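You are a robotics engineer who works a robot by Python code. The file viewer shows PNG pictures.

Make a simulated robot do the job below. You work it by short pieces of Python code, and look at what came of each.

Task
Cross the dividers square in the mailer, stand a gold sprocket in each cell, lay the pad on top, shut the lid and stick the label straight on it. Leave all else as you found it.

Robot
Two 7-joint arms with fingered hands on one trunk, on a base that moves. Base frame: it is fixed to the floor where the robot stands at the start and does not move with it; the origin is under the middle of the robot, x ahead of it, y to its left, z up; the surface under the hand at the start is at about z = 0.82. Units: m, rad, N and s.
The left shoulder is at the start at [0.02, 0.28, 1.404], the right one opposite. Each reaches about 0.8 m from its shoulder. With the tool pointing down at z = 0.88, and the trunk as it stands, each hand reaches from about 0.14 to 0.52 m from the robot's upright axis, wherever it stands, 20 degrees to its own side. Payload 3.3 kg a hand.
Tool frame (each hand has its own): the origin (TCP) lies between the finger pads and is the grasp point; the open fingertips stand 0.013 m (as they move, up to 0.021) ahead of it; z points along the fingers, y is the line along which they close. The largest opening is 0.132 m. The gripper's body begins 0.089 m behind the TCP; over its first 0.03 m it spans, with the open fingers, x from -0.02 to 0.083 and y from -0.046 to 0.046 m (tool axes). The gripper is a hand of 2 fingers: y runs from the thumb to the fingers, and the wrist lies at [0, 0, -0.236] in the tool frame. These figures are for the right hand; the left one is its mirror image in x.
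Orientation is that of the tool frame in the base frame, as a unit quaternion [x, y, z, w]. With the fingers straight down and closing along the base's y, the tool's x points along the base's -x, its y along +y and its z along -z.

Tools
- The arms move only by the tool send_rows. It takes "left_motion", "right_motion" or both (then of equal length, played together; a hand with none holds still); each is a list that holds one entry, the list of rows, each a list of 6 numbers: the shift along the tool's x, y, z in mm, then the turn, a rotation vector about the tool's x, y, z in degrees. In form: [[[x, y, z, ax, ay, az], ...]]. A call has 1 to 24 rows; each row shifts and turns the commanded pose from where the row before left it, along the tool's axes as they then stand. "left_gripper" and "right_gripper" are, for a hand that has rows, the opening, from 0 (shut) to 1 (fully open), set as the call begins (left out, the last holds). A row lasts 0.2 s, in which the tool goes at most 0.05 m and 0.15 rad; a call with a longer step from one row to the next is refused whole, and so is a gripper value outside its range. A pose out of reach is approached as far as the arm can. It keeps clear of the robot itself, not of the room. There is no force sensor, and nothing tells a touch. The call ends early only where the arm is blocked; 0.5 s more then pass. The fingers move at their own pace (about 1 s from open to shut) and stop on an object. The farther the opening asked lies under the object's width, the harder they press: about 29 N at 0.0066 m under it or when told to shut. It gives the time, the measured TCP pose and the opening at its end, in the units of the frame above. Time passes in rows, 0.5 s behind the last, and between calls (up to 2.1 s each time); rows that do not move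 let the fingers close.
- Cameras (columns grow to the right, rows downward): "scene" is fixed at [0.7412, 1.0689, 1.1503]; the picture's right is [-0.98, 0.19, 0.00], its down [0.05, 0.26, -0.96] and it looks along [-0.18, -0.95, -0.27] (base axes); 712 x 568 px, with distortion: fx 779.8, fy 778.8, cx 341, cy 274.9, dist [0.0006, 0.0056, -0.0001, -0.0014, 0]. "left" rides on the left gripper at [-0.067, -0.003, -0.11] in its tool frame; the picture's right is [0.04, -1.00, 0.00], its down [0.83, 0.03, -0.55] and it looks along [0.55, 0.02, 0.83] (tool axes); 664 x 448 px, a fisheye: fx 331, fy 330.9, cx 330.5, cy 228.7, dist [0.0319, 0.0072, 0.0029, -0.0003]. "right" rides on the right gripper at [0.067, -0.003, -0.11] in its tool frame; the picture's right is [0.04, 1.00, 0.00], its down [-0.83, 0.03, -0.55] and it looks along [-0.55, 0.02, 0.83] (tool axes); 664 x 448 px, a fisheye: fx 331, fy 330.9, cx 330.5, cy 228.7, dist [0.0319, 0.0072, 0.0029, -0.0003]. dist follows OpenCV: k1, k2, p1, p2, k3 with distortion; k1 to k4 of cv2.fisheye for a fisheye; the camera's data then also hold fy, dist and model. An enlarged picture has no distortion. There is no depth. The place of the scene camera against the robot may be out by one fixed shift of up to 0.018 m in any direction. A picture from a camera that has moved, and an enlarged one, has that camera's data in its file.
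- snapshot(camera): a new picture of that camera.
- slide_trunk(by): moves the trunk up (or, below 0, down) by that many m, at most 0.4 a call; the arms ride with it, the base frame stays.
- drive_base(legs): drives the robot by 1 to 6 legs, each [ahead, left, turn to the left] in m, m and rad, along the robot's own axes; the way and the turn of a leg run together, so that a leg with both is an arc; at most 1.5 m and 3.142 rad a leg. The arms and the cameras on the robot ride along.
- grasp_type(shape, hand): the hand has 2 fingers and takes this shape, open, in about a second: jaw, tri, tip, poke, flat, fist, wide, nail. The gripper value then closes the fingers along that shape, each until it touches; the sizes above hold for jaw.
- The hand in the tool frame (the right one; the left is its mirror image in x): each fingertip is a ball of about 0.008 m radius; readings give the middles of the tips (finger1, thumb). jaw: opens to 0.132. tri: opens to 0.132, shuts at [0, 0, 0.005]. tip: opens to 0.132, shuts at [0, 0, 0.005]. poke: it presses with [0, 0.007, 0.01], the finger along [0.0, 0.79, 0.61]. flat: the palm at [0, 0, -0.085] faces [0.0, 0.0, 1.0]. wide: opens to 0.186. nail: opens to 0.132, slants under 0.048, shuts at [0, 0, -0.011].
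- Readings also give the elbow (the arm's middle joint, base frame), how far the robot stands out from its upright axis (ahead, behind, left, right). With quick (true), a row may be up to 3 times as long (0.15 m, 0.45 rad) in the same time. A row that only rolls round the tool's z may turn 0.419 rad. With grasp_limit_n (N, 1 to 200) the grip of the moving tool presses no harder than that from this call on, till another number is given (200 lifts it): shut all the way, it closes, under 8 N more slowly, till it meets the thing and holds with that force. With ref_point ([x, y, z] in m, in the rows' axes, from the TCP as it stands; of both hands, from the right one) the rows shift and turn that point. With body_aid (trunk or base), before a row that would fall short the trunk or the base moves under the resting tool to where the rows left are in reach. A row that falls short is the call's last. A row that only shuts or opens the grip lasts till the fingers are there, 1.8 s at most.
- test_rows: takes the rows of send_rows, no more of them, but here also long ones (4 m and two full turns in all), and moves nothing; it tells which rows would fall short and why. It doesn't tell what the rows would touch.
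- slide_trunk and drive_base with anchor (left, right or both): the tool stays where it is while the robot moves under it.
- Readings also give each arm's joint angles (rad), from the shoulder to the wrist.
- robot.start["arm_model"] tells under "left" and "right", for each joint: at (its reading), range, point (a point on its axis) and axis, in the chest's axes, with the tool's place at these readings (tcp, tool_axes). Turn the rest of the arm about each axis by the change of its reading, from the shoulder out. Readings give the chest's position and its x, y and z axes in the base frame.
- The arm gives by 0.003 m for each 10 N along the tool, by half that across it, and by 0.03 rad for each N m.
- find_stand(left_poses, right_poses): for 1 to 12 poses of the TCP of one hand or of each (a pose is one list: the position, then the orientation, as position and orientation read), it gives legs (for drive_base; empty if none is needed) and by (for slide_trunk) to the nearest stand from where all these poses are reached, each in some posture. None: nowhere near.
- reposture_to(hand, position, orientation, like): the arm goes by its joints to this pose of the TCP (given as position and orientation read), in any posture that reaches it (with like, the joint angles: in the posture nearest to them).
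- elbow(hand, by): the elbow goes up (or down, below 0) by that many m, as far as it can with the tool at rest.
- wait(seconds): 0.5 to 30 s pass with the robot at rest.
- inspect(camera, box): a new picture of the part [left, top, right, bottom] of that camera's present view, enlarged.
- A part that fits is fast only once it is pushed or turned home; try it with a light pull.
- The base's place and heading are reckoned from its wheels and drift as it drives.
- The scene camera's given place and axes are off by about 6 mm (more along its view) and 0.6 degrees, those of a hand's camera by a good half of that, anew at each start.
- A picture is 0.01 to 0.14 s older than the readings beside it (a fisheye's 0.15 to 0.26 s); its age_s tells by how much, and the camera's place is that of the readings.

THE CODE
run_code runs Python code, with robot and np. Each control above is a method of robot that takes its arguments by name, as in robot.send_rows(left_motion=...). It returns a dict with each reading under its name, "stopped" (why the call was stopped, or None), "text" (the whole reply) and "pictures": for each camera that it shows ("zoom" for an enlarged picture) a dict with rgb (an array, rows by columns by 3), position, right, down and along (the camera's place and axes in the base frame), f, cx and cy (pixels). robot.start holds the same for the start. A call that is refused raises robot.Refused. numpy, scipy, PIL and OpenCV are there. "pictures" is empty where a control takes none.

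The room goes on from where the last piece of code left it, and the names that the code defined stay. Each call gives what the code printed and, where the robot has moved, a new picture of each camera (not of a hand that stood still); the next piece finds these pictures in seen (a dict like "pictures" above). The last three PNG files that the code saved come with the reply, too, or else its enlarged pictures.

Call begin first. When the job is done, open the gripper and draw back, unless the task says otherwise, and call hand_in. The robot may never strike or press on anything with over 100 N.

Request:
begin()

```text
The code runs in /workdir/runs/start0.
time_s: 0.0
left_position: [0.3481, 0.4475, 0.9781]
left_orientation: [0.0, 1.0, 0.0, -0.002]
left_opening: 0.132
left_shape: jaw
left_fingertips: [[-0.0001, 0.0742, 0.005], [-0.0005, -0.0748, 0.0045]]
left_joint angles: [0.236, 0.159, 0.391, 1.716, 0.131, -1.993, 1.033]
left_elbow: [0.1126, 0.3364, 1.1349]
right_position: [0.2839, 0.0095, 1.0287]
right_orientation: [0.001, 1.0, 0.0, -0.001]
right_opening: 0.132
right_shape: jaw
right_fingertips: [[0.0, 0.0736, 0.0053], [0.0003, -0.0742, 0.0057]]
right_joint angles: [1.431, -0.222, -1.7, 1.504, -1.463, -0.133, 1.728]
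right_elbow: [0.2929, -0.1894, 1.3623]
trunk travel left (down, up): [-0.685, 0.076]
robot x, y, heading: [0.0023, -0.0023, 0.001]
stands out: [0.439, 0.28, 0.53, 0.34]
chest position: [0.005, 0.0024, 1.4041]
chest axes: [[1.0, 0.0, -0.0041], [0.0, 1.0, -0.0018], [0.0041, 0.0018, 1.0]]
at 0 s; pictures: scene, right, left
```

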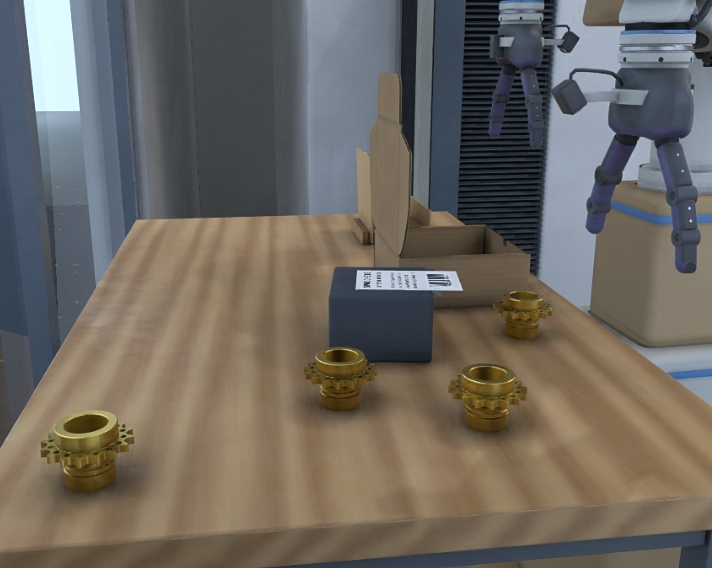

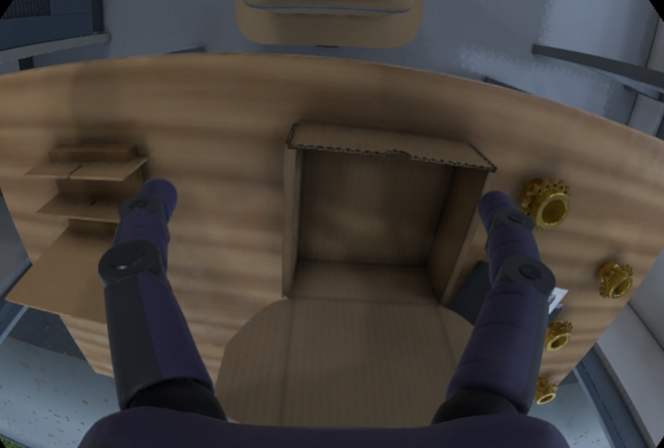

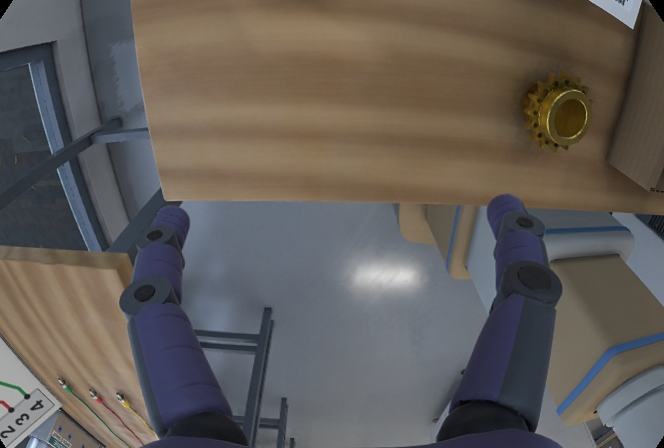

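```python
print(robot.start.keys())
for k,v in robot.start['pictures'].items():
    print(k, {kk:(vv if kk!='rgb' else vv.shape) for kk,vv in v.items()})
print(robot.start['arm_model'])
r=robot.inspect(camera='scene', box=[320,50,560,330])
print(r['text'])
r=robot.inspect(camera='right', box=[0,100,220,340])
r=robot.inspect(camera='right', box=[260,100,520,340])
```

```text
dict_keys(['stopped', 'text', 'time_s', 'left_position', 'left_orientation', 'left_opening', 'left_shape', 'left_fingertips', 'left_joint angles', 'left_elbow', 'right_position', 'right_orientation', 'right_opening', 'right_shape', 'right_fingertips', 'right_joint angles', 'right_elbow', 'trunk travel left (down, up)', 'robot x, y, heading', 'stands out', 'chest position', 'chest axes', 'pictures', 'arm_model'])
scene {'position': array([0.7412, 1.0689, 1.1503]), 'right': array([-0.982 ,  0.1889,  0.    ]), 'down': array([ 0.0504,  0.2617, -0.9638]), 'along': array([-0.1821, -0.9465, -0.2665]), 'f': 779.8, 'cx': 341.0, 'cy': 274.9, 'fy': 778.8, 'dist': array([ 0.0006,  0.0056, -0.0001, -0.0014,  0.    ]), 'model': 'radial', 'age_s': 0.022, 'rgb': (568, 712, 3)}
right {'position': array([0.2169, 0.0068, 1.1391]), 'right': array([-4.050e-02,  9.992e-01, -8.000e-04]), 'down': array([0.8332, 0.0341, 0.5519]), 'along': array([ 0.5515,  0.0217, -0.8339]), 'f': 331.0, 'cx': 330.5, 'cy': 228.7, 'fy': 330.9, 'dist': array([ 0.0319,  0.0072,  0.0029, -0.0003]), 'model': 'fisheye', 'age_s': 0.237, 'rgb': (448, 664, 3)}
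left {'position': array([0.4152, 0.444 , 1.0875]), 'right': array([-0.041 , -0.9992,  0.002 ]), 'down': array([-0.832 ,  0.0352,  0.5537]), 'along': array([-0.5533,  0.021 , -0.8327]), 'f': 331.0, 'cx': 330.5, 'cy': 228.7, 'fy': 330.9, 'dist': array([ 0.0319,  0.0072,  0.0029, -0.0003]), 'model': 'fisheye', 'age_s': 0.218, 'rgb': (448, 664, 3)}
{'left': {'at': [0.23579, 0.159, 0.39148, 1.71514, 0.13107, -1.99386, 1.03358], 'range': [[-1.15192, 2.96706], [-0.40143, 2.56563], [-2.56563, 2.56563], [0.03491, 2.51327], [-1.46608, 1.46608], [-2.00713, 2.00713], [-3.00197, 3.00197]], 'point': [[0.0155, 0.2117, 0.0013], [0.0155, 0.2778, 0.0014], [0.036, 0.2917, -0.0823], [0.1086, 0.335, -0.27], [0.2853, 0.4102, -0.2139], [0.3406, 0.4431, -0.1844], [0.3409, 0.4433, -0.2394]], 'axis': [[0.0, -1.0, -0.0018], [0.9716, -0.0004, 0.2367], [-0.2338, -0.16, 0.959], [0.4053, -0.9126, -0.0535], [-0.3585, -0.2125, 0.909], [0.5117, -0.8592, 0.001], [-0.0064, -0.0026, 1.0]], 'slides': [False, False, False, False, False, False, False], 'tcp': [0.3421, 0.4438, -0.4207], 'tool_axes': [[-1.0, 0.0001, -0.0064], [0.0001, 1.0, 0.0026], [0.0064, 0.0026, -1.0]]}, 'right': {'at': [1.43152, -0.22201, -1.69995, 1.50395, -1.46311, -0.13212, 1.72788], 'range': [[-1.15192, 2.96706], [-0.40143, 2.56563], [-2.56563, 2.56563], [0.03491, 2.51327], [-1.46608, 1.46608], [-2.00713, 2.00713], [-3.00197, 3.00197]], 'point': [[0.0156, -0.2166, 0.0006], [0.0156, -0.2827, 0.0005], [0.1, -0.2634, -0.0111], [0.2904, -0.1911, -0.0407], [0.2847, 0.0074, -0.065], [0.2759, 0.0061, -0.1352], [0.2762, 0.0063, -0.1902]], 'axis': [[0.0, -1.0, -0.0018], [-0.1357, 0.0017, -0.9908], [0.9664, 0.2204, -0.1319], [0.1064, 0.1239, 0.9866], [0.9799, 0.1554, -0.1252], [-0.1564, 0.9877, 0.0018], [0.0062, 0.0028, -1.0]], 'slides': [False, False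, False, False, False, False, False], 'tcp': [0.2774, 0.0068, -0.3716], 'tool_axes': [[-1.0, 0.0, -0.0062], [0.0, 1.0, 0.0028], [0.0062, 0.0028, -1.0]]}}
2.04 times; it has an f, cx and cy of its own
at 0 s; pictures: 002_zoom.png, 003_zoom.png, 004_zoom.png
```

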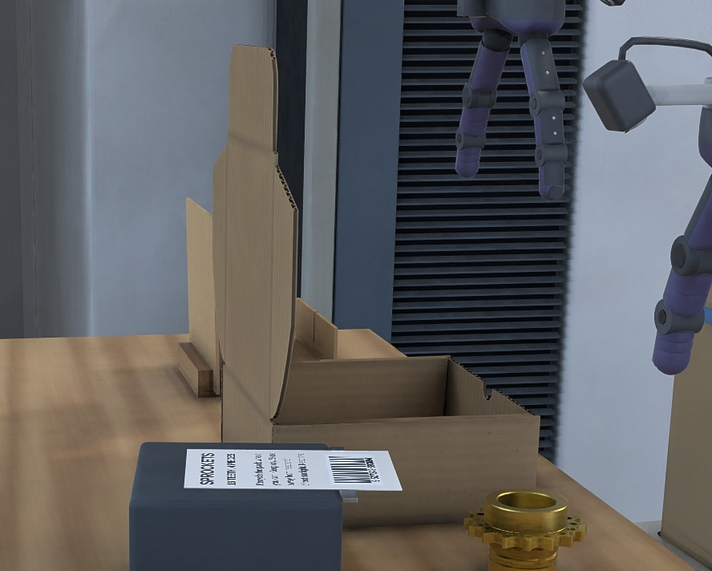

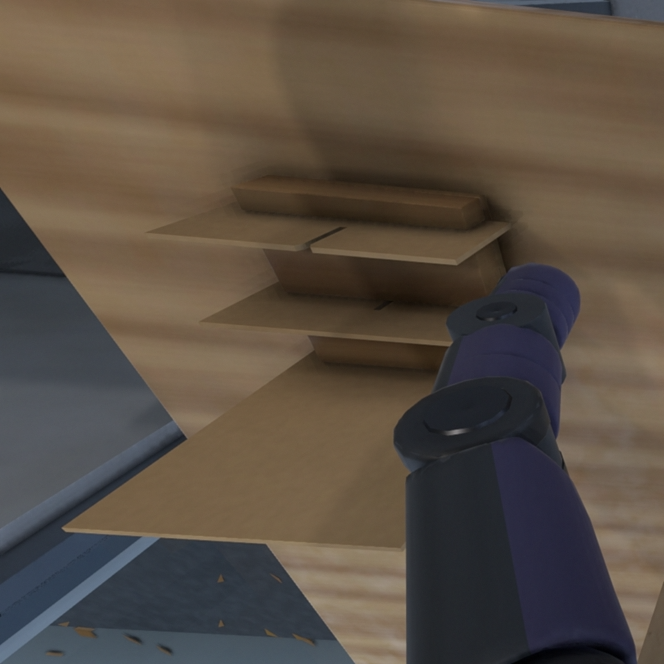

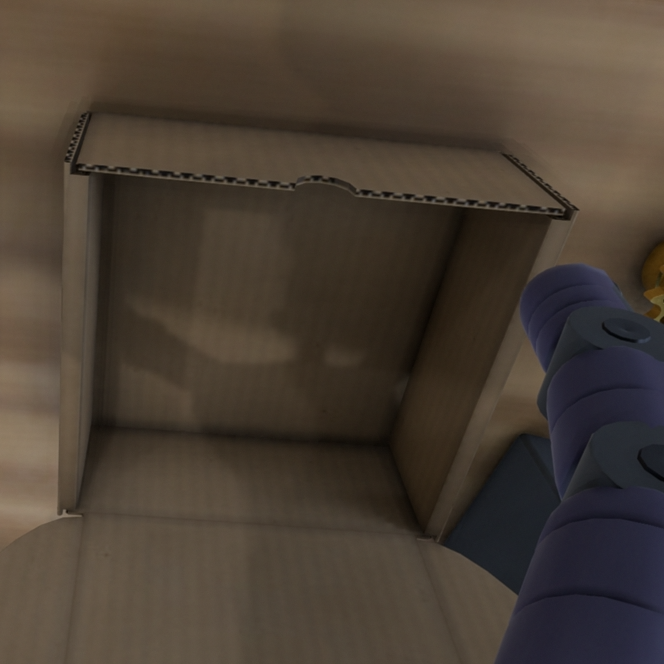

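```python
import cv2
from PIL import Image, ImageDraw
from scipy.spatial.transform import Rotation as Rot
np.set_printoptions(precision=4, suppress=True, linewidth=160)
def ray(p,u,v):
    fx=p['f']; fy=p.get('fy',fx)
    K=np.array([[fx,0,p['cx']],[0,fy,p['cy']],[0,0,1.]])
    pt=np.array([[[u,v]]],float)
    m=p.get('model')
    if m=='fisheye':
        xd=(u-p['cx'])/fx; yd=(v-p['cy'])/fy; td=np.hypot(xd,yd); k=p['dist']; t=td
        for _ in range(20):
            f=t*(1+k[0]*t**2+k[1]*t**4+k[2]*t**6+k[3]*t**8)-td
            df=1+3*k[0]*t**2+5*k[1]*t**4+7*k[2]*t**6+9*k[3]*t**8
            t-=f/df
        s=np.sin(t)/td if td>1e-9 else 1
        c=np.array([xd*s,yd*s,np.cos(t)])
    elif m=='radial':
        x,y=cv2.undistortPoints(pt,K,np.array(p['dist'],float))[0,0]; c=np.array([x,y,1])
    else:
        c=np.array([(u-p['cx'])/fx,(v-p['cy'])/fy,1])
    d=c[0]*np.array(p['right'])+c[1]*np.array(p['down'])+c[2]*np.array(p['along'])
    return np.array(p['position'],float), d/np.linalg.norm(d)
def proj(p,X):
    X=np.asarray(X,float)-p['position']
    c=np.array([X@p['right'],X@p['down'],X@p['along']])
    fx=p['f']; fy=p.get('fy',fx); m=p.get('model')
    if m=='fisheye':
        r=np.hypot(c[0],c[1]); t=np.arctan2(r,c[2]); k=p['dist']
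        td=t*(1+k[0]*t**2+k[1]*t**4+k[2]*t**6+k[3]*t**8)
        s=td/r if r>1e-9 else 0
        return np.array([p['cx']+fx*c[0]*s,p['cy']+fy*c[1]*s])
    x,y=c[0]/c[2],c[1]/c[2]
    if m=='radial':
        k1,k2,p1,p2,k3=p['dist']; r2=x*x+y*y; g=1+k1*r2+k2*r2**2+k3*r2**3
        x,y=x*g+2*p1*x*y+p2*(r2+2*x*x), y*g+p1*(r2+2*y*y)+2*p2*x*y
    return np.array([p['cx']+fx*x,p['cy']+fy*y])
def onz(p,u,v,z):
    o,d=ray(p,u,v); return o+d*(z-o[2])/d[2]
def onplane(p,u,v,P0,n):
    o,d=ray(p,u,v); n=np.asarray(n,float); return o+d*((np.asarray(P0)-o)@n)/(d@n)
def tri(*obs):
    A=np.zeros((3,3)); b=np.zeros(3); rs=[]
    for p,u,v in obs:
        o,d=ray(p,u,v); M=np.eye(3)-np.outer(d,d); A+=M; b+=M@o; rs.append((o,M))
    X=np.linalg.solve(A,b)
    return X, [round(float(np.linalg.norm(M@(X-o))),4) for o,M in rs]
S0=robot.start['pictures']['scene']; R0=robot.start['pictures']['right']; L0=robot.start['pictures']['left']
print('box front top +y', tri((S0,529,254),(R0,495,168)))
print('box front top -y', tri((S0,487,225),(R0,287,146)))
print('box front bot +y', onz(S0,529,300,0.82), onz(R0,468,141,0.82))
print('box front bot -y', onz(R0,293,124,0.82))
print('box back top +y', tri((S0,399,257),(R0,446,305)))
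for n,(u,v) in dict(a=(523,332),b=(486,421),c=(340,402),d=(90,478)).items(): print(n,onz(S0,u,v,0.82))
print('spr a top', tri((S0,524,296),(R0,551,209),(L0,566,117)))
print('spr b top', tri((S0,488,373),(R0,620,284)))
print('spr c top', tri((S0,340,355),(R0,559,340)))
print('spr d top', tri((S0,86,423),(R0,545,396)))
for u,v in [(28,172),(148,157),(36,211),(5,300),(50,148),(137,146)]: print(u,v,onz(R0,u,v,0.82),onz(R0,u,v,0.87))
print('label',[onz(S0,u,v,0.89) for u,v in [(358,270),(457,270),(463,290),(354,289)]])
print('block',[onz(S0,u,v,0.82) for u,v in [(331,359),(431,361)]])
```

```text
box front top +y (array([0.3096, 0.144 , 0.9046]), [0.003, 0.003])
box front top -y (array([ 0.3023, -0.0239,  0.9075]), [0.0039, 0.0039])
box front bot +y [0.2779 0.0783 0.82  ] [0.3118 0.1547 0.82  ]
box front bot -y [ 0.306  -0.0267  0.82  ]
box back top +y (array([0.4799, 0.1413, 0.9024]), [0.0096, 0.0096])
a [0.3417 0.2038 0.82  ]
b [0.4788 0.4324 0.82  ]
c [0.6066 0.3643 0.82  ]
d [0.8347 0.4697 0.82  ]
spr a top (array([0.3635, 0.2552, 0.8723]), [0.0115, 0.006, 0.0097])
spr b top (array([0.4792, 0.4462, 0.8732]), [0.0055, 0.0055])
spr c top (array([0.6042, 0.3915, 0.8747]), [0.0092, 0.0092])
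spr d top (array([0.8238, 0.4952, 0.8711]), [0.0113, 0.0113])
28 172 [ 0.3523 -0.4002  0.82  ] [ 0.3311 -0.3365  0.87  ]
148 157 [ 0.3404 -0.1922  0.82  ] [ 0.3211 -0.161   0.87  ]
36 211 [ 0.4146 -0.4154  0.82  ] [ 0.3836 -0.3493  0.87  ]
5 300 [ 0.6367 -0.6646  0.82  ] [ 0.5709 -0.5594  0.87  ]
50 148 [ 0.3213 -0.3406  0.82  ] [ 0.3049 -0.2861  0.87  ]
137 146 [ 0.3268 -0.2038  0.82  ] [ 0.3096 -0.1708  0.87  ]
label [array([0.5375, 0.1254, 0.89  ]), array([0.4128, 0.1494, 0.89  ]), array([0.4356, 0.2367, 0.89  ]), array([0.5601, 0.2085, 0.89  ])]
block [array([0.595 , 0.2483, 0.82  ]), array([0.4845, 0.2759, 0.82  ])]
at 0 s; pictures: none, as the robot has not moved
```

```python
ST={'r':robot.start}
def upd(r):
    ST['r']=r; return r
def pose(h):
    r=ST['r']; return np.array(r[h+'_position'],float), Rot.from_quat(r[h+'_orientation'])
CMD={h:pose(h) for h in ('left','right')}
def Rdown(yaw=0.):
    # fingers down; yaw=0: closing along base y (tool x = -X)
    return Rot.from_euler('z',yaw,degrees=True)*Rot.from_quat([0,1,0,0])
def mkrows(p0,R0_,p1,R1,step=0.03,astep=0.12,n=None):
    p1=np.asarray(p1,float); rv=(R0_.inv()*R1).as_rotvec()
    if n is None: n=max(1,int(np.ceil(max(np.linalg.norm(p1-p0)/step,np.linalg.norm(rv)/astep))))
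    rows=[]; Rc=R0_
    for i in range(n):
        d=Rc.inv().apply((p1-p0)/n)*1000
        rows.append([float(x) for x in list(d)+list(np.degrees(rv/n))]); Rc=Rc*Rot.from_rotvec(rv/n)
    return rows
def status(h=None):
    r=ST['r']
    for hh in ([h] if h else ['left','right']):
        p,R=pose(hh); pc,Rc=CMD[hh]
        print(hh,'p',p,'err mm',np.round((p-pc)*1000,1),'aerr',np.round(np.degrees((R*Rc.inv()).as_rotvec()),1),'open',r[hh+'_opening'],'t',r['time_s'], 'stopped',r['stopped'])
def go(h,p=None,R=None,grip=None,step=0.03,astep=0.12,n=None,frm='cmd',quiet=False,**kw):
    p0,R0_=CMD[h] if frm=='cmd' else pose(h)
    if p is None: p=p0
    if R is None: R=R0_
    p=np.asarray(p,float)
    rows=mkrows(p0,R0_,p,R,step,astep,n)
    r=None
    for i in range(0,len(rows),24):
        a={h+'_motion':[rows[i:i+24]]}
        if grip is not None and i==0: a[h+'_gripper']=float(grip)
        r=upd(robot.send_rows(**a,**kw))
        if r['stopped']:
            print('STOPPED',r['stopped']); print(r['text']); CMD[h]=pose(h); return r
    CMD[h]=(p,R)
    if not quiet: status(h)
    return r
def sync(h): CMD[h]=pose(h)
def snap(c):
    r=robot.snapshot(camera=c); return r['pictures'][c]
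def zoom(c,box):
    r=robot.inspect(camera=c,box=[int(b) for b in box]); return r['pictures']['zoom']
def save(p,name,scale=1):
    im=Image.fromarray(np.asarray(p['rgb'] if isinstance(p,dict) else p).astype(np.uint8))
    if scale!=1: im=im.resize((int(im.width*scale),int(im.height*scale)),Image.LANCZOS)
    im.save(name)
r=go('right',[0.29,-0.10,1.08],Rdown(0))
print(r['text'])
V={}
V['r1']=snap('right')
r=go('right',[0.29,-0.26,1.06],Rdown(0))
V['r2']=snap('right')
print(r['text'])
save(V['r1'],'a.png',1.5)
```

```text
right p [ 0.2877 -0.1009  1.0805] err mm [-2.3 -0.9  0.5] aerr [-0.1  0.1 -0.1] open 0.132 t 2.1 stopped None
time_s: 2.1
left_position: [0.348, 0.4474, 0.9781]
left_orientation: [0.0, 1.0, -0.001, -0.002]
left_opening: 0.132
left_shape: jaw
left_fingertips: [[-0.0001, 0.0742, 0.005], [-0.0005, -0.0748, 0.0045]]
left_joint angles: [0.239, 0.159, 0.396, 1.717, 0.126, -2.0, 1.033]
left_elbow: [0.1138, 0.335, 1.1315]
right_position: [0.2877, -0.1009, 1.0805]
right_orientation: [0.001, 1.0, -0.001, -0.001]
right_opening: 0.132
right_shape: jaw
right_fingertips: [[0.0, 0.0736, 0.0053], [0.0003, -0.0742, 0.0057]]
right_joint angles: [1.766, 0.129, -1.862, 2.037, -1.25, 0.054, 1.888]
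right_elbow: [0.3084, -0.2926, 1.4524]
right joints allow a turn about the tool's z of: [1.047, -5.061]
trunk travel left (down, up): [-0.685, 0.076]
robot x, y, heading: [0.0023, -0.0023, 0.001]
stands out: [0.439, 0.28, 0.53, 0.357]
chest position: [0.0044, 0.0026, 1.4023]
chest axes: [[1.0, 0.0, -0.0042], [0.0, 1.0, -0.0011], [0.0042, 0.0011, 1.0]]
right p [ 0.2882 -0.2602  1.0608] err mm [-1.8 -0.2  0.8] aerr [ 0.   0.1 -0.1] open 0.132 t 4.4 stopped None
time_s: 4.4
left_position: [0.3476, 0.446, 0.9789]
left_orientation: [0.0, 1.0, 0.0, -0.002]
left_opening: 0.132
left_shape: jaw
left_fingertips: [[-0.0001, 0.0742, 0.005], [-0.0005, -0.0748, 0.0045]]
left_joint angles: [0.237, 0.157, 0.396, 1.71, 0.127, -1.991, 1.031]
left_elbow: [0.113, 0.3371, 1.1315]
right_position: [0.2882, -0.2602, 1.0608]
right_orientation: [0.001, 1.0, 0.0, -0.001]
right_opening: 0.132
right_shape: jaw
right_fingertips: [[0.0, 0.0736, 0.0053], [0.0003, -0.0742, 0.0057]]
right_joint angles: [1.778, 0.686, -2.037, 2.265, -1.213, -0.086, 1.527]
right_elbow: [0.2593, -0.4462, 1.4404]
right joints allow a turn about the tool's z of: [1.396, -4.538]
trunk travel left (down, up): [-0.685, 0.076]
robot x, y, heading: [0.0023, -0.0023, 0.001]
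stands out: [0.439, 0.28, 0.53, 0.515]
chest position: [0.0039, -0.0001, 1.4041]
chest axes: [[1.0, -0.0001, -0.0039], [0.0001, 1.0, -0.0001], [0.0039, 0.0001, 1.0]]
at 4 s; pictures: scene, right, a.png
```

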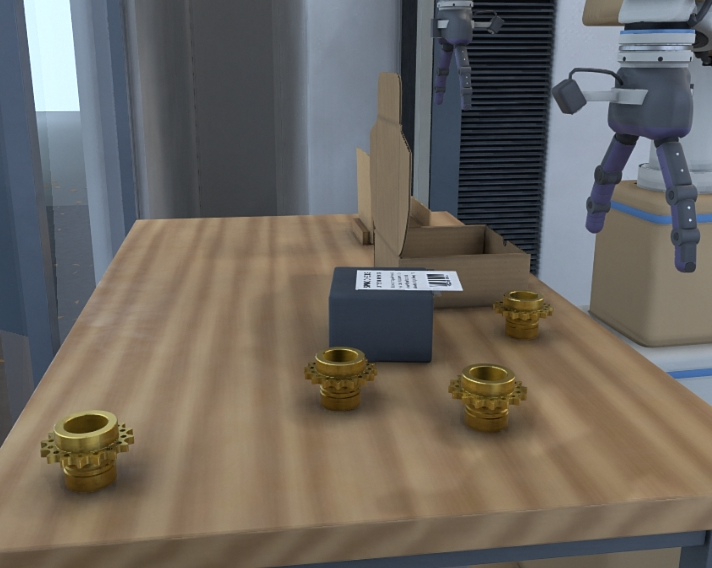

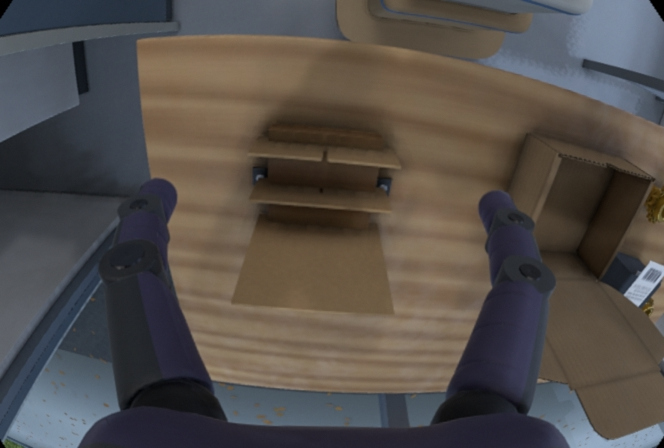

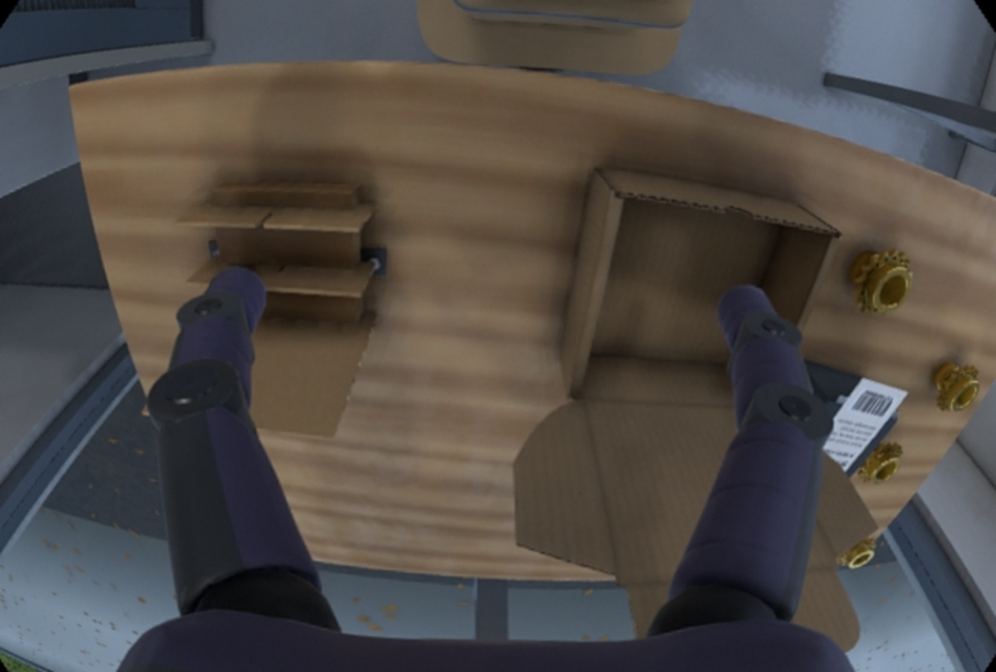

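```python
V['z2']=zoom('right',[220,115,420,325]); save(V['z2'],'a.png',1.5)
print({k:v for k,v in V['z2'].items() if k!='rgb'})
r=go('right',[0.24,-0.20,0.99],Rdown(0))
V['r3']=snap('right')
V['z3']=zoom('right',[160,170,400,410]); save(V['z3'],'b.png',1.5)
```

```text
{'position': array([ 0.2194, -0.2649,  1.1711]), 'right': array([-0.0434,  0.9991, -0.0006]), 'down': array([0.8331, 0.0365, 0.5519]), 'along': array([ 0.5514,  0.0235, -0.8339]), 'f': 979.1, 'cx': 367.1, 'cy': 361.2, 'age_s': 0.233}
right p [ 0.2405 -0.2001  0.9904] err mm [ 0.5 -0.1  0.4] aerr [-0.2  0.1 -0.1] open 0.132 t 5.7 stopped None
at 6 s; pictures: scene, right, a.png, b.png
```

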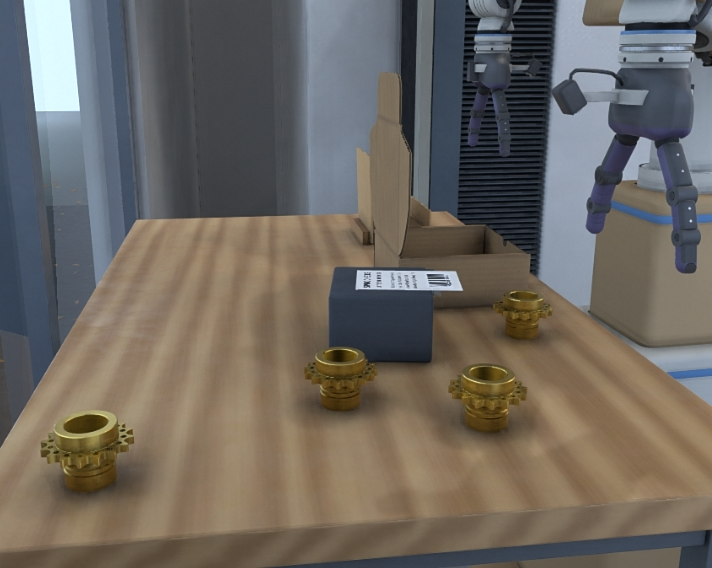

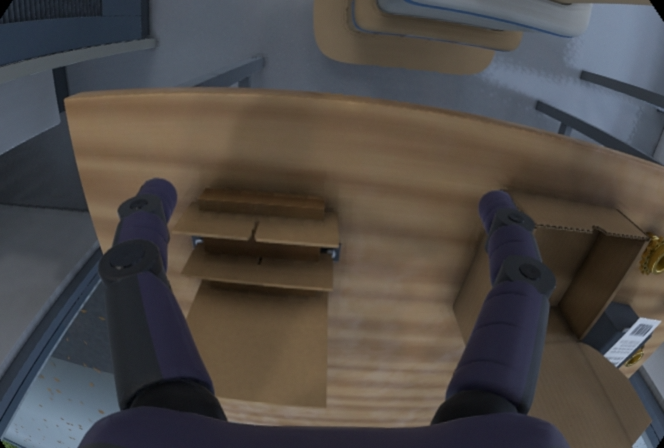

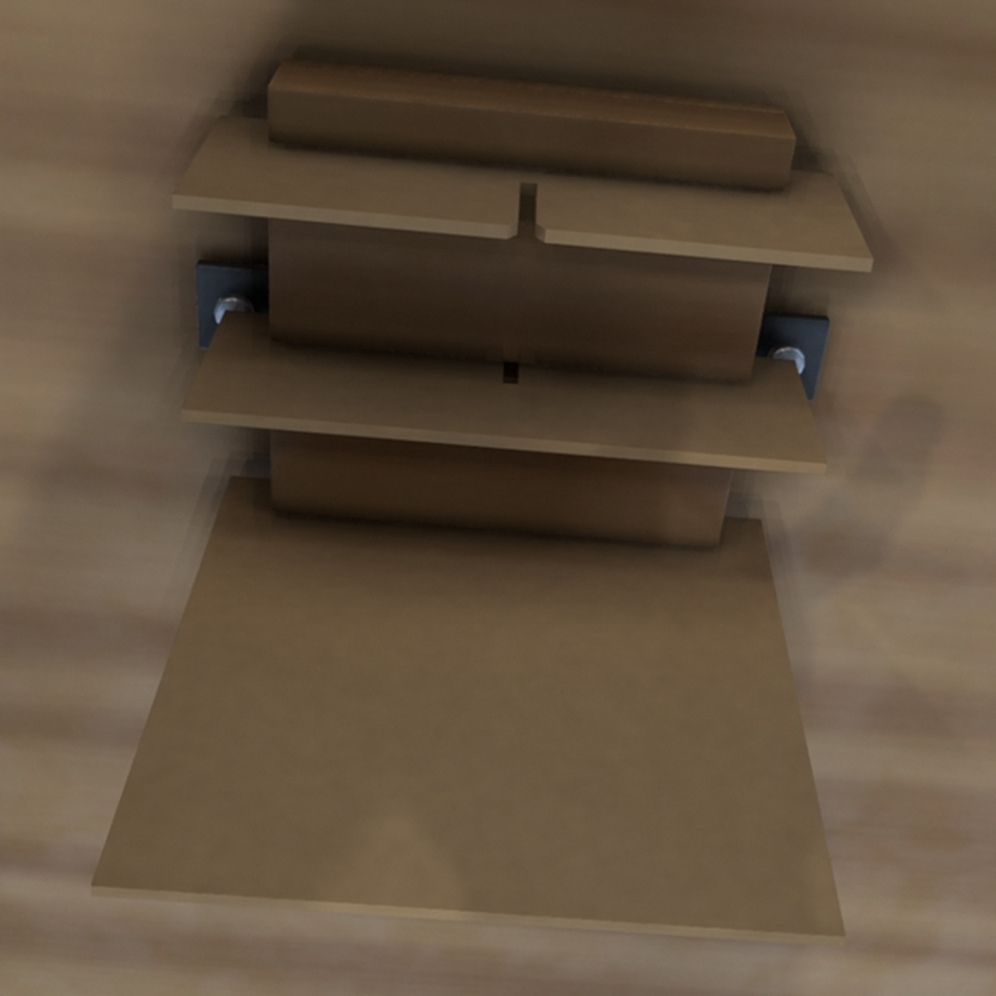

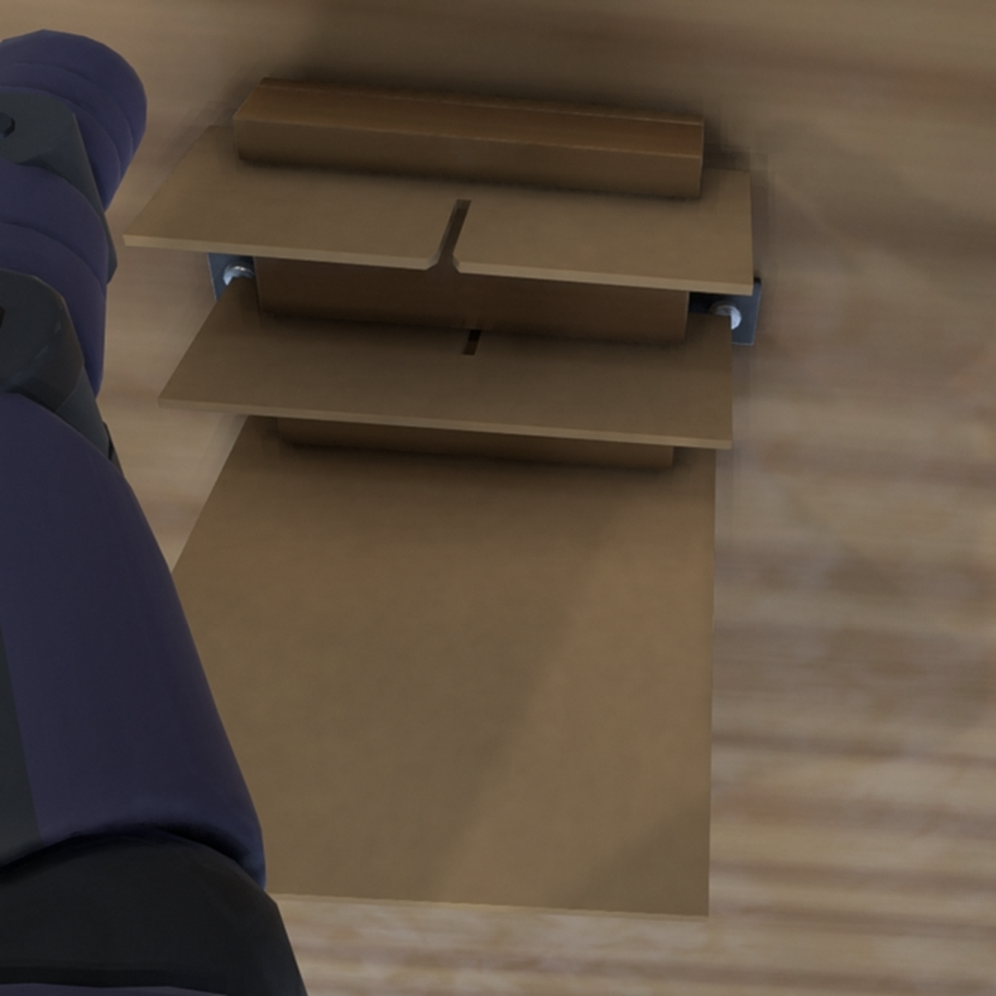

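```python
def s15(u,v,s=1.5): return ((u+.5)/s-.5,(v+.5)/s-.5)
pts={
'A_top_-y_near':[('z2',173,196),('z3',124,235)],
'A_top_+y_near':[('z2',873,258),('z3',753,284)],
'A_top_-y_far':[('z2',173,208),('z3',126,246)],
'A_top_+y_far':[('z2',871,271),('z3',752,295)],
'A_bot_-y':[('z2',220,117),('z3',209,125)],
'A_bot_+y':[('z2',833,173),('z3',750,171)],
'A_slotbot':[('z2',529,183),('z3',464,200)],
'B_top_-y_near':[('z2',183,409),('z3',159,399)],
'B_top_+y_near':[('z2',827,464),('z3',732,440)],
'B_slottop':[('z2',510,383),('z3',468,354)],
'B_bot_-y':[('z2',227,311),('z3',232,278)],
'P_top_+y':[('z2',844,933),('z3',708,912)],
'P_bot_-y':[('z2',232,477),('z3',247,417)],
'rail_top_-y':[('z2',269,83),('z3',234,118)],
'rail_top_+y':[('z2',795,138),('z3',702,157)],
'rail_bot_-y':[('z2',283,60),('z3',265,79)],
'rail_bot_+y':[('z2',785,111),('z3',704,121)],
'plate+y':[('z2',829,317),('z3',762,281)],
}
for k,o in pts.items(): print(k,*tri(*[(V[n],*s15(u,v)) for n,u,v in o]))
print(robot.test_rows(right_motion=[mkrows(*CMD['right'],[0.36,-0.26,1.06],Rdown(90),step=0.05,astep=0.15)])['text'])
print(robot.test_rows(right_motion=[mkrows(*CMD['right'],[0.36,-0.26,1.06],Rdown(-90),step=0.05,astep=0.15)])['text'])
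```

```text
A_top_-y_near [ 0.3343 -0.3406  0.8692] [0.0002, 0.0002]
A_top_+y_near [ 0.3411 -0.1895  0.8709] [0.0003, 0.0003]
A_top_-y_far [ 0.3368 -0.3406  0.8699] [0.0004, 0.0004]
A_top_+y_far [ 0.3437 -0.1896  0.8718] [0.0003, 0.0003]
A_bot_-y [ 0.3349 -0.3412  0.8131] [0.0002, 0.0002]
A_bot_+y [ 0.3413 -0.1894  0.8165] [0.0003, 0.0003]
A_slotbot [ 0.3376 -0.2648  0.8429] [0.0003, 0.0003]
B_top_-y_near [ 0.3847 -0.3428  0.8713] [0.0002, 0.0002]
B_top_+y_near [ 0.3925 -0.1922  0.8717] [0.0001, 0.0001]
B_slottop [ 0.389  -0.2677  0.8438] [0.0003, 0.0003]
B_bot_-y [ 0.3844 -0.3425  0.8179] [0.0001, 0.0001]
P_top_+y [ 0.4476 -0.1954  0.966 ] [0.0001, 0.0001]
P_bot_-y [ 0.427  -0.3415  0.832 ] [0.0007, 0.0007]
rail_top_-y [ 0.3202 -0.3245  0.8342] [0.0008, 0.0008]
rail_top_+y [ 0.3275 -0.2031  0.8333] [0.0003, 0.0003]
rail_bot_-y [ 0.3223 -0.3256  0.8077] [0.0007, 0.0007]
rail_bot_+y [ 0.3272 -0.2029  0.8139] [0.0003, 0.0003]
plate+y [ 0.3815 -0.1838  0.8136] [0.0006, 0.0006]
every row is in reach
right fingertips at the last pose, as now bent (base frame): [[0.285, -0.261, 1.057], [0.433, -0.26, 1.058]]
every row is in reach
right fingertips at the last pose, as now bent (base frame): [[0.433, -0.26, 1.058], [0.285, -0.261, 1.057]]
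at 6 s; pictures: scene
```

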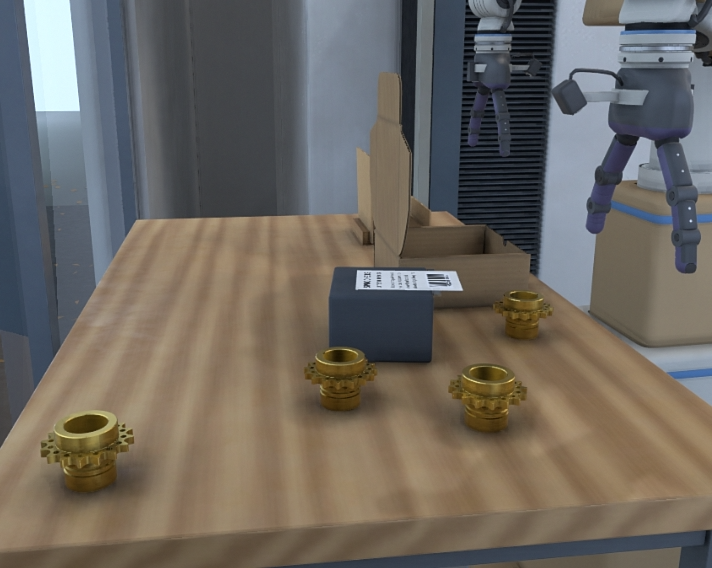

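```python
def zoom_at(c,pts3,margin=15,p=None):
    if p is None: p=snap(c)
    uv=np.array([proj(p,X) for X in pts3]); lo=uv.min(0)-margin; hi=uv.max(0)+margin
    ce=(lo+hi)/2; s=max(hi-lo)/2
    H,W=p['rgb'].shape[:2]
    s=min(s,H/2-1)
    ce=np.clip(ce,[s,s],[W-s,H-s])
    return zoom(c,[ce[0]-s,ce[1]-s,ce[0]+s,ce[1]+s])
rackpts=[[0.334,-0.341,0.87],[0.341,-0.189,0.87],[0.32,-0.325,0.815],[0.327,-0.2,0.815],[0.447,-0.195,0.966],[0.44,-0.345,0.966]]
r=go('right',[0.25,-0.22,1.04],Rdown(0))
r=go('right',[0.37,-0.37,1.03],Rdown(90))
print(r['text'])
V['z4']=zoom_at('right',rackpts); save(V['z4'],'a.png',1.5)
r=go('right',[0.35,-0.16,1.03],Rdown(-90))
print(r['text'])
V['z5']=zoom_at('right',rackpts); save(V['z5'],'b.png',1.5)
```

```text
right p [ 0.2515 -0.2203  1.042 ] err mm [ 1.5 -0.3  2. ] aerr [ 0.  -0.1  0.1] open 0.132 t 6.6 stopped None
right p [ 0.3679 -0.3708  1.0335] err mm [-2.1 -0.8  3.5] aerr [0.2 0.1 0. ] open 0.132 t 9.9 stopped None
time_s: 9.9
left_position: [0.3489, 0.4455, 0.9777]
left_orientation: [0.0, 1.0, 0.0, -0.002]
left_opening: 0.132
left_shape: jaw
left_fingertips: [[-0.0001, 0.0742, 0.005], [-0.0005, -0.0748, 0.0045]]
left_joint angles: [0.237, 0.157, 0.398, 1.712, 0.126, -1.995, 1.033]
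left_elbow: [0.1135, 0.3365, 1.1329]
right_position: [0.3679, -0.3708, 1.0335]
right_orientation: [-0.707, 0.707, 0.002, 0.001]
right_opening: 0.132
right_shape: jaw
right_fingertips: [[0.0, 0.0736, 0.0053], [0.0003, -0.0742, 0.0057]]
right_joint angles: [1.773, 0.86, -2.18, 1.775, -1.096, 0.042, -0.688]
right_elbow: [0.2287, -0.4835, 1.4308]
right joints allow a turn about the tool's z of: [3.665, -2.269]
trunk travel left (down, up): [-0.685, 0.076]
robot x, y, heading: [0.0023, -0.0023, 0.001]
stands out: [0.454, 0.28, 0.529, 0.562]
chest position: [0.0056, -0.0002, 1.4035]
chest axes: [[1.0, 0.0, -0.0041], [0.0, 1.0, 0.0003], [0.0041, -0.0003, 1.0]]
right p [ 0.3496 -0.1595  1.0321] err mm [-0.4  0.5  2.1] aerr [ 0.  -0.2 -0. ] open 0.132 t 16.3 stopped None
time_s: 16.3
left_position: [0.3476, 0.4464, 0.9766]
left_orientation: [0.0, 1.0, -0.001, -0.002]
left_opening: 0.132
left_shape: jaw
left_fingertips: [[-0.0001, 0.0742, 0.005], [-0.0005, -0.0748, 0.0045]]
left_joint angles: [0.236, 0.157, 0.398, 1.705, 0.127, -1.986, 1.03]
left_elbow: [0.1128, 0.334, 1.1325]
right_position: [0.3496, -0.1595, 1.0321]
right_orientation: [0.707, 0.707, 0.001, 0.001]
right_opening: 0.132
right_shape: jaw
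right_fingertips: [[0.0, 0.0736, 0.0053], [0.0003, -0.0742, 0.0057]]
right_joint angles: [1.52, 0.339, -1.785, 1.789, -1.353, -0.105, 3.018]
right_elbow: [0.3041, -0.3512, 1.3851]
right joints allow a turn about the tool's z of: [0.0, -6.283]
trunk travel left (down, up): [-0.685, 0.076]
robot x, y, heading: [0.0023, -0.0023, 0.001]
stands out: [0.439, 0.28, 0.53, 0.408]
chest position: [0.0047, 0.0014, 1.4047]
chest axes: [[1.0, 0.0, -0.0041], [0.0, 1.0, -0.0005], [0.0041, 0.0005, 1.0]]
at 16 s; pictures: scene, right, a.png, b.png
```

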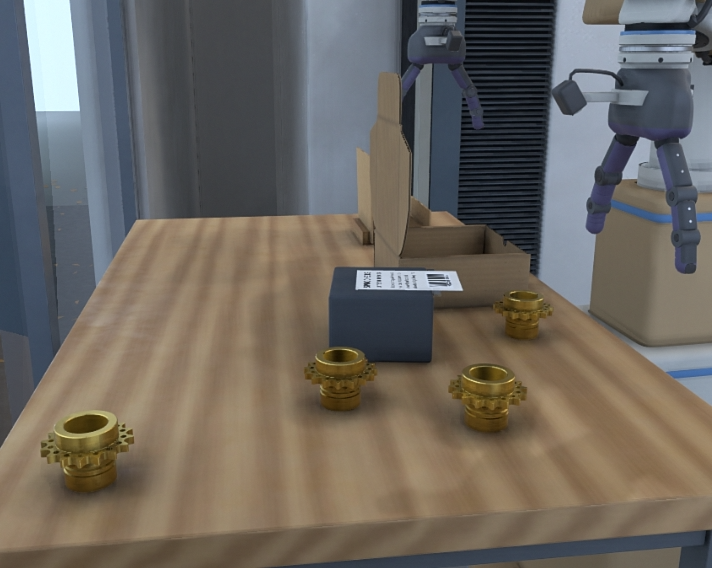

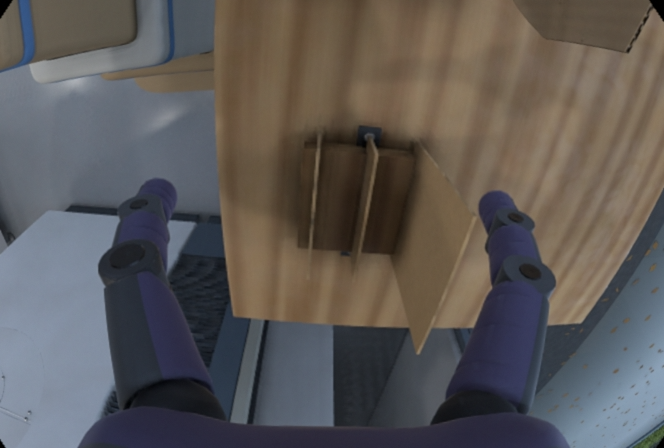

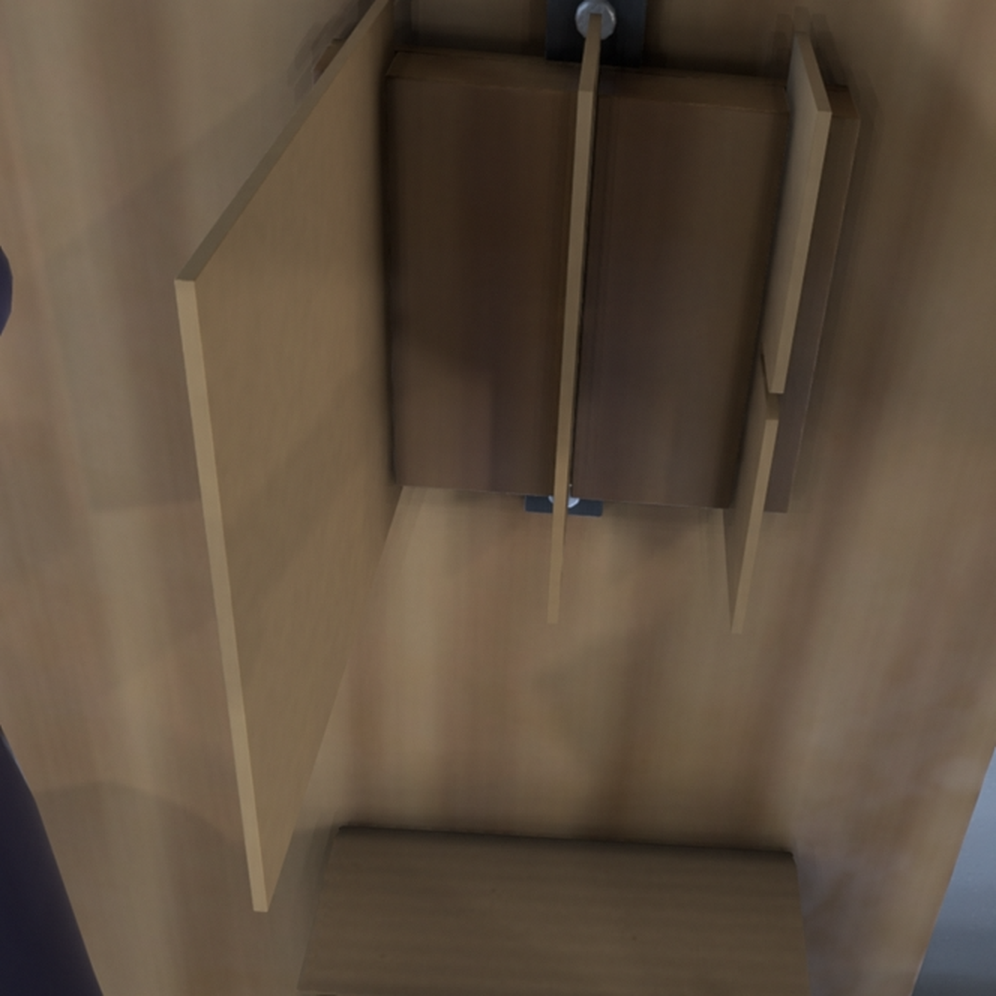

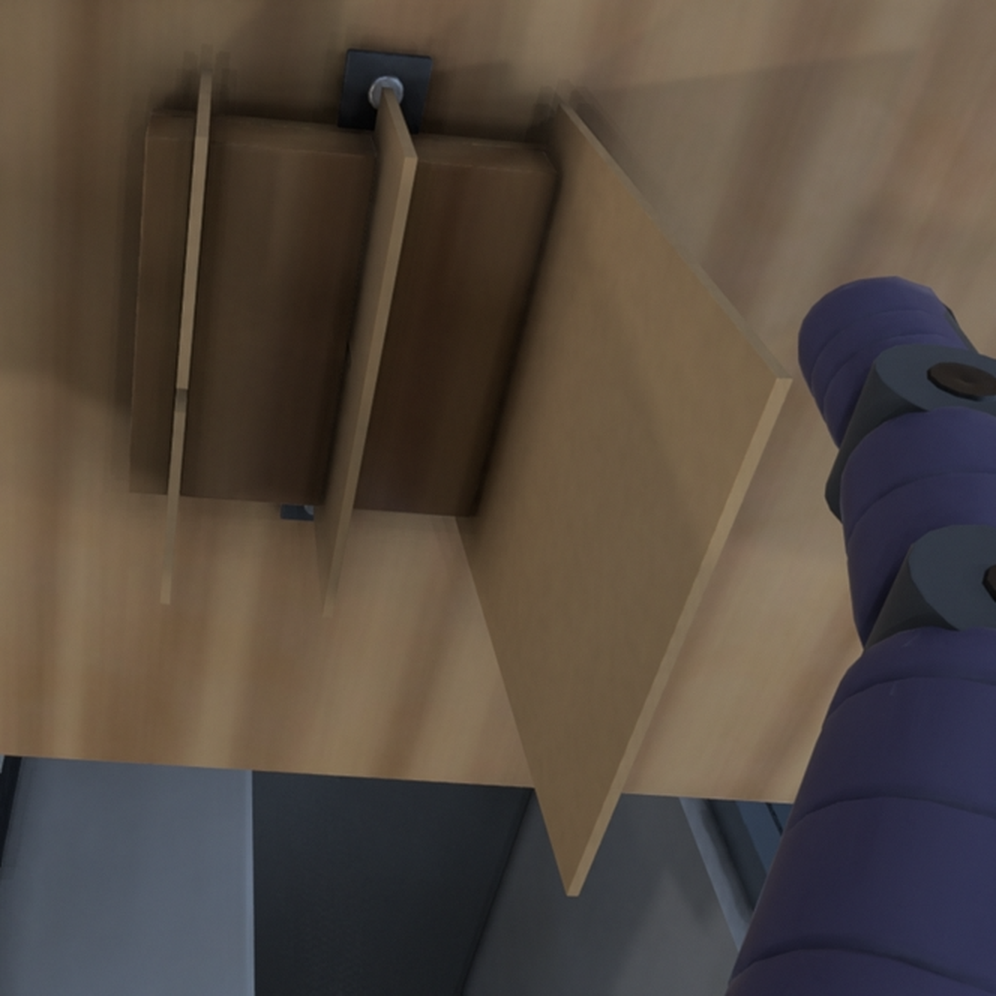

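```python
from scipy.optimize import least_squares
pts={
'A-n':[('z2',173,196),('z3',124,235),('z4',831,111),('z5',161,603)],
'A+n':[('z2',873,258),('z3',753,284),('z4',742,633),('z5',195,136)],
'A-f':[('z2',173,208),('z3',126,246),('z4',818,110),('z5',170,603)],
'A+f':[('z2',871,271),('z3',752,295),('z4',732,633),('z5',208,137)],
'B-n':[('z2',183,409),('z3',159,399),('z4',592,92),('z5',323,615)],
'B+n':[('z2',827,464),('z3',732,440),('z4',558,624),('z5',404,157)],
'P+n':[('z2',844,933),('z3',708,912),('z4',268,911),('z5',777,378)],
'P-n':[('z2',92,885),('z4',194,281),('z5',567,895)],
'rail_top_-y':[('z2',269,83),('z3',234,118),('z4',860,118),('z5',130,491)],
'rail_top_+y':[('z2',795,138),('z3',702,157),('z4',788,513),('z5',147,132)],
'plate+y':[('z2',829,317),('z3',762,281),('z5',347,49),('z4',601,516)],
}
OBS={'right':{k:[(V[n],*s15(u,v)) for n,u,v in o] for k,o in pts.items()},'left':{},'scene':{}}
CAL={'right':np.zeros(6),'left':np.zeros(6),'scene':np.zeros(6)}
def corr(p,c):
    M=np.array([p['right'],p['down'],p['along']]).T
    q=dict(p); q['position']=np.array(p['position'])+M@c[:3]
    M2=M@Rot.from_rotvec(c[3:]).as_matrix()
    q['right'],q['down'],q['along']=M2.T
    return q
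def ba(cam):
    O=OBS[cam]; names=list(O)
    X0=np.array([tri(*O[k])[0] for k in names])
    def res(x):
        c=x[:6]; X=x[6:].reshape(-1,3); out=[]
        for k,Xk in zip(names,X):
            for p,u,v in O[k]:
                o,d=ray(corr(p,c),u,v); e=(Xk-o)-d*((Xk-o)@d); out+=list(e/0.0005)
        out+=list(c[:3]/0.003)+list(c[3:]/0.006)
        return np.array(out)
    s=least_squares(res,np.r_[np.zeros(6),X0.ravel()],loss='soft_l1')
    c=s.x[:6]; CAL[cam]=c
    cov=np.linalg.inv(s.jac.T@s.jac)
    print('cal mm',c[:3]*1000,'deg',np.degrees(c[3:]),'sd',np.sqrt(np.diag(cov))[:6]*[1e3,1e3,1e3,57,57,57])
    for k in names: print(k,*tri(*[(corr(p,c),u,v) for p,u,v in O[k]]),' raw',*tri(*O[k]))
ba('right')
```

```text
cal mm [ 3.3468 -3.9962 -0.0672] deg [-0.2143 -0.4604  0.583 ] sd [1.3506 2.1416 2.8712 0.1674 0.2324 0.1754]
A-n [ 0.3305 -0.3403  0.8665] [0.001, 0.0004, 0.0009, 0.0006]  raw [ 0.3321 -0.3398  0.8717] [0.001, 0.001, 0.0008, 0.0018]
A+n [ 0.3403 -0.1884  0.8673] [0.0004, 0.0, 0.0003, 0.0003]  raw [ 0.3398 -0.1899  0.8725] [0.0005, 0.0006, 0.0008, 0.0013]
A-f [ 0.3334 -0.3405  0.8665] [0.0008, 0.0006, 0.0009, 0.0007]  raw [ 0.3349 -0.3399  0.8717] [0.0009, 0.0011, 0.0008, 0.0018]
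A+f [ 0.3433 -0.1885  0.8676] [0.0005, 0.0002, 0.0004, 0.0002]  raw [ 0.3428 -0.19    0.8728] [0.0004, 0.0006, 0.0007, 0.0012]
B-n [ 0.3818 -0.3436  0.8675] [0.001, 0.0007, 0.0009, 0.001]  raw [ 0.3828 -0.3423  0.8726] [0.0009, 0.001, 0.0009, 0.0021]
B+n [ 0.3914 -0.1919  0.8689] [0.0006, 0.0001, 0.0006, 0.0007]  raw [ 0.3903 -0.1927  0.8739] [0.0008, 0.0005, 0.0011, 0.0018]
P+n [ 0.4472 -0.1954  0.9634] [0.0004, 0.0005, 0.0009, 0.001]  raw [ 0.4453 -0.1958  0.9673] [0.0006, 0.0004, 0.0014, 0.0019]
P-n [ 0.4377 -0.3476  0.9625] [0.0012, 0.0006, 0.001]  raw [ 0.4376 -0.3459  0.9669] [0.0013, 0.0009, 0.0021]
rail_top_-y [ 0.3178 -0.3247  0.8292] [0.0007, 0.0008, 0.0008, 0.0003]  raw [ 0.3194 -0.3246  0.8347] [0.0004, 0.0014, 0.0007, 0.0013]
rail_top_+y [ 0.326  -0.2018  0.8298] [0.0004, 0.0004, 0.0006, 0.0004]  raw [ 0.3259 -0.2033  0.8354] [0.0009, 0.0007, 0.0006, 0.0015]
plate+y [ 0.3815 -0.1832  0.8092] [0.0003, 0.0005, 0.0009, 0.0008]  raw [ 0.3804 -0.1842  0.8148] [0.0004, 0.001, 0.0018, 0.0013]
at 16 s; pictures: none, as the robot has not moved
```

```python
def tips(h):
    p,R=pose(h); return [p+R.apply(t) for t in ST['r'][h+'_fingertips']]
def draw(p,P=(),lines=(),scale=1.5,circ=()):
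    im=Image.fromarray(np.asarray(p['rgb']).astype(np.uint8)); im=im.resize((int(im.width*scale),int(im.height*scale)),Image.LANCZOS)
    d=ImageDraw.Draw(im); f=lambda X:(proj(p,X)+.5)*scale-.5
    for X in P:
        u,v=f(X); d.line([u-5,v,u+5,v],fill=(255,0,0)); d.line([u,v-5,u,v+5],fill=(255,0,0))
    for a,b in lines:
        a=np.array(a,float);b=np.array(b,float)
        d.line([tuple(f(a+(b-a)*t)) for t in np.linspace(0,1,12)],fill=(0,255,0))
    for X,rr in circ:
        w=X-p['position']; w/=np.linalg.norm(w); e1=np.cross(w,[0.3,0.5,0.8]); e1/=np.linalg.norm(e1); e2=np.cross(w,e1)
        d.line([tuple(f(X+rr*(np.cos(t)*e1+np.sin(t)*e2))) for t in np.linspace(0,2*np.pi,40)],fill=(0,255,255))
    return im
r=go('right',[0.30,-0.13,1.03],Rdown(0))
T=tips('right'); ims=[]
TIPV=[]
for X in T:
    z=zoom_at('right',[X],margin=38); ims.append(draw(z,[X],circ=[(X,0.008)],scale=0.75)); TIPV.append((z,X))
r=go('right',grip=0.1,n=6)
T=tips('right'); print(r['right_fingertips'],r['right_opening'])
z=zoom_at('right',T,margin=38); ims.append(draw(z,T,circ=[(X,0.008) for X in T],scale=0.75)); TIPV.append((z,T))
W=Image.new('RGB',(sum(i.width for i in ims),ims[0].height)); x=0
for i in ims: W.paste(i,(x,0)); x+=i.width
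W.save('a.png')
```

```text
right p [ 0.2994 -0.1289  1.0328] err mm [-0.6  1.1  2.8] aerr [-0.1 -0.1  0.1] open 0.132 t 19.7 stopped None
right p [ 0.2994 -0.1286  1.0329] err mm [-0.6  1.4  2.9] aerr [-0.1 -0.1  0. ] open 0.0128 t 23.0 stopped None
[[-0.0004, 0.0149, 0.0064], [-0.0003, -0.015, 0.0044]] 0.0128
at 23 s; pictures: scene, right, a.png
```

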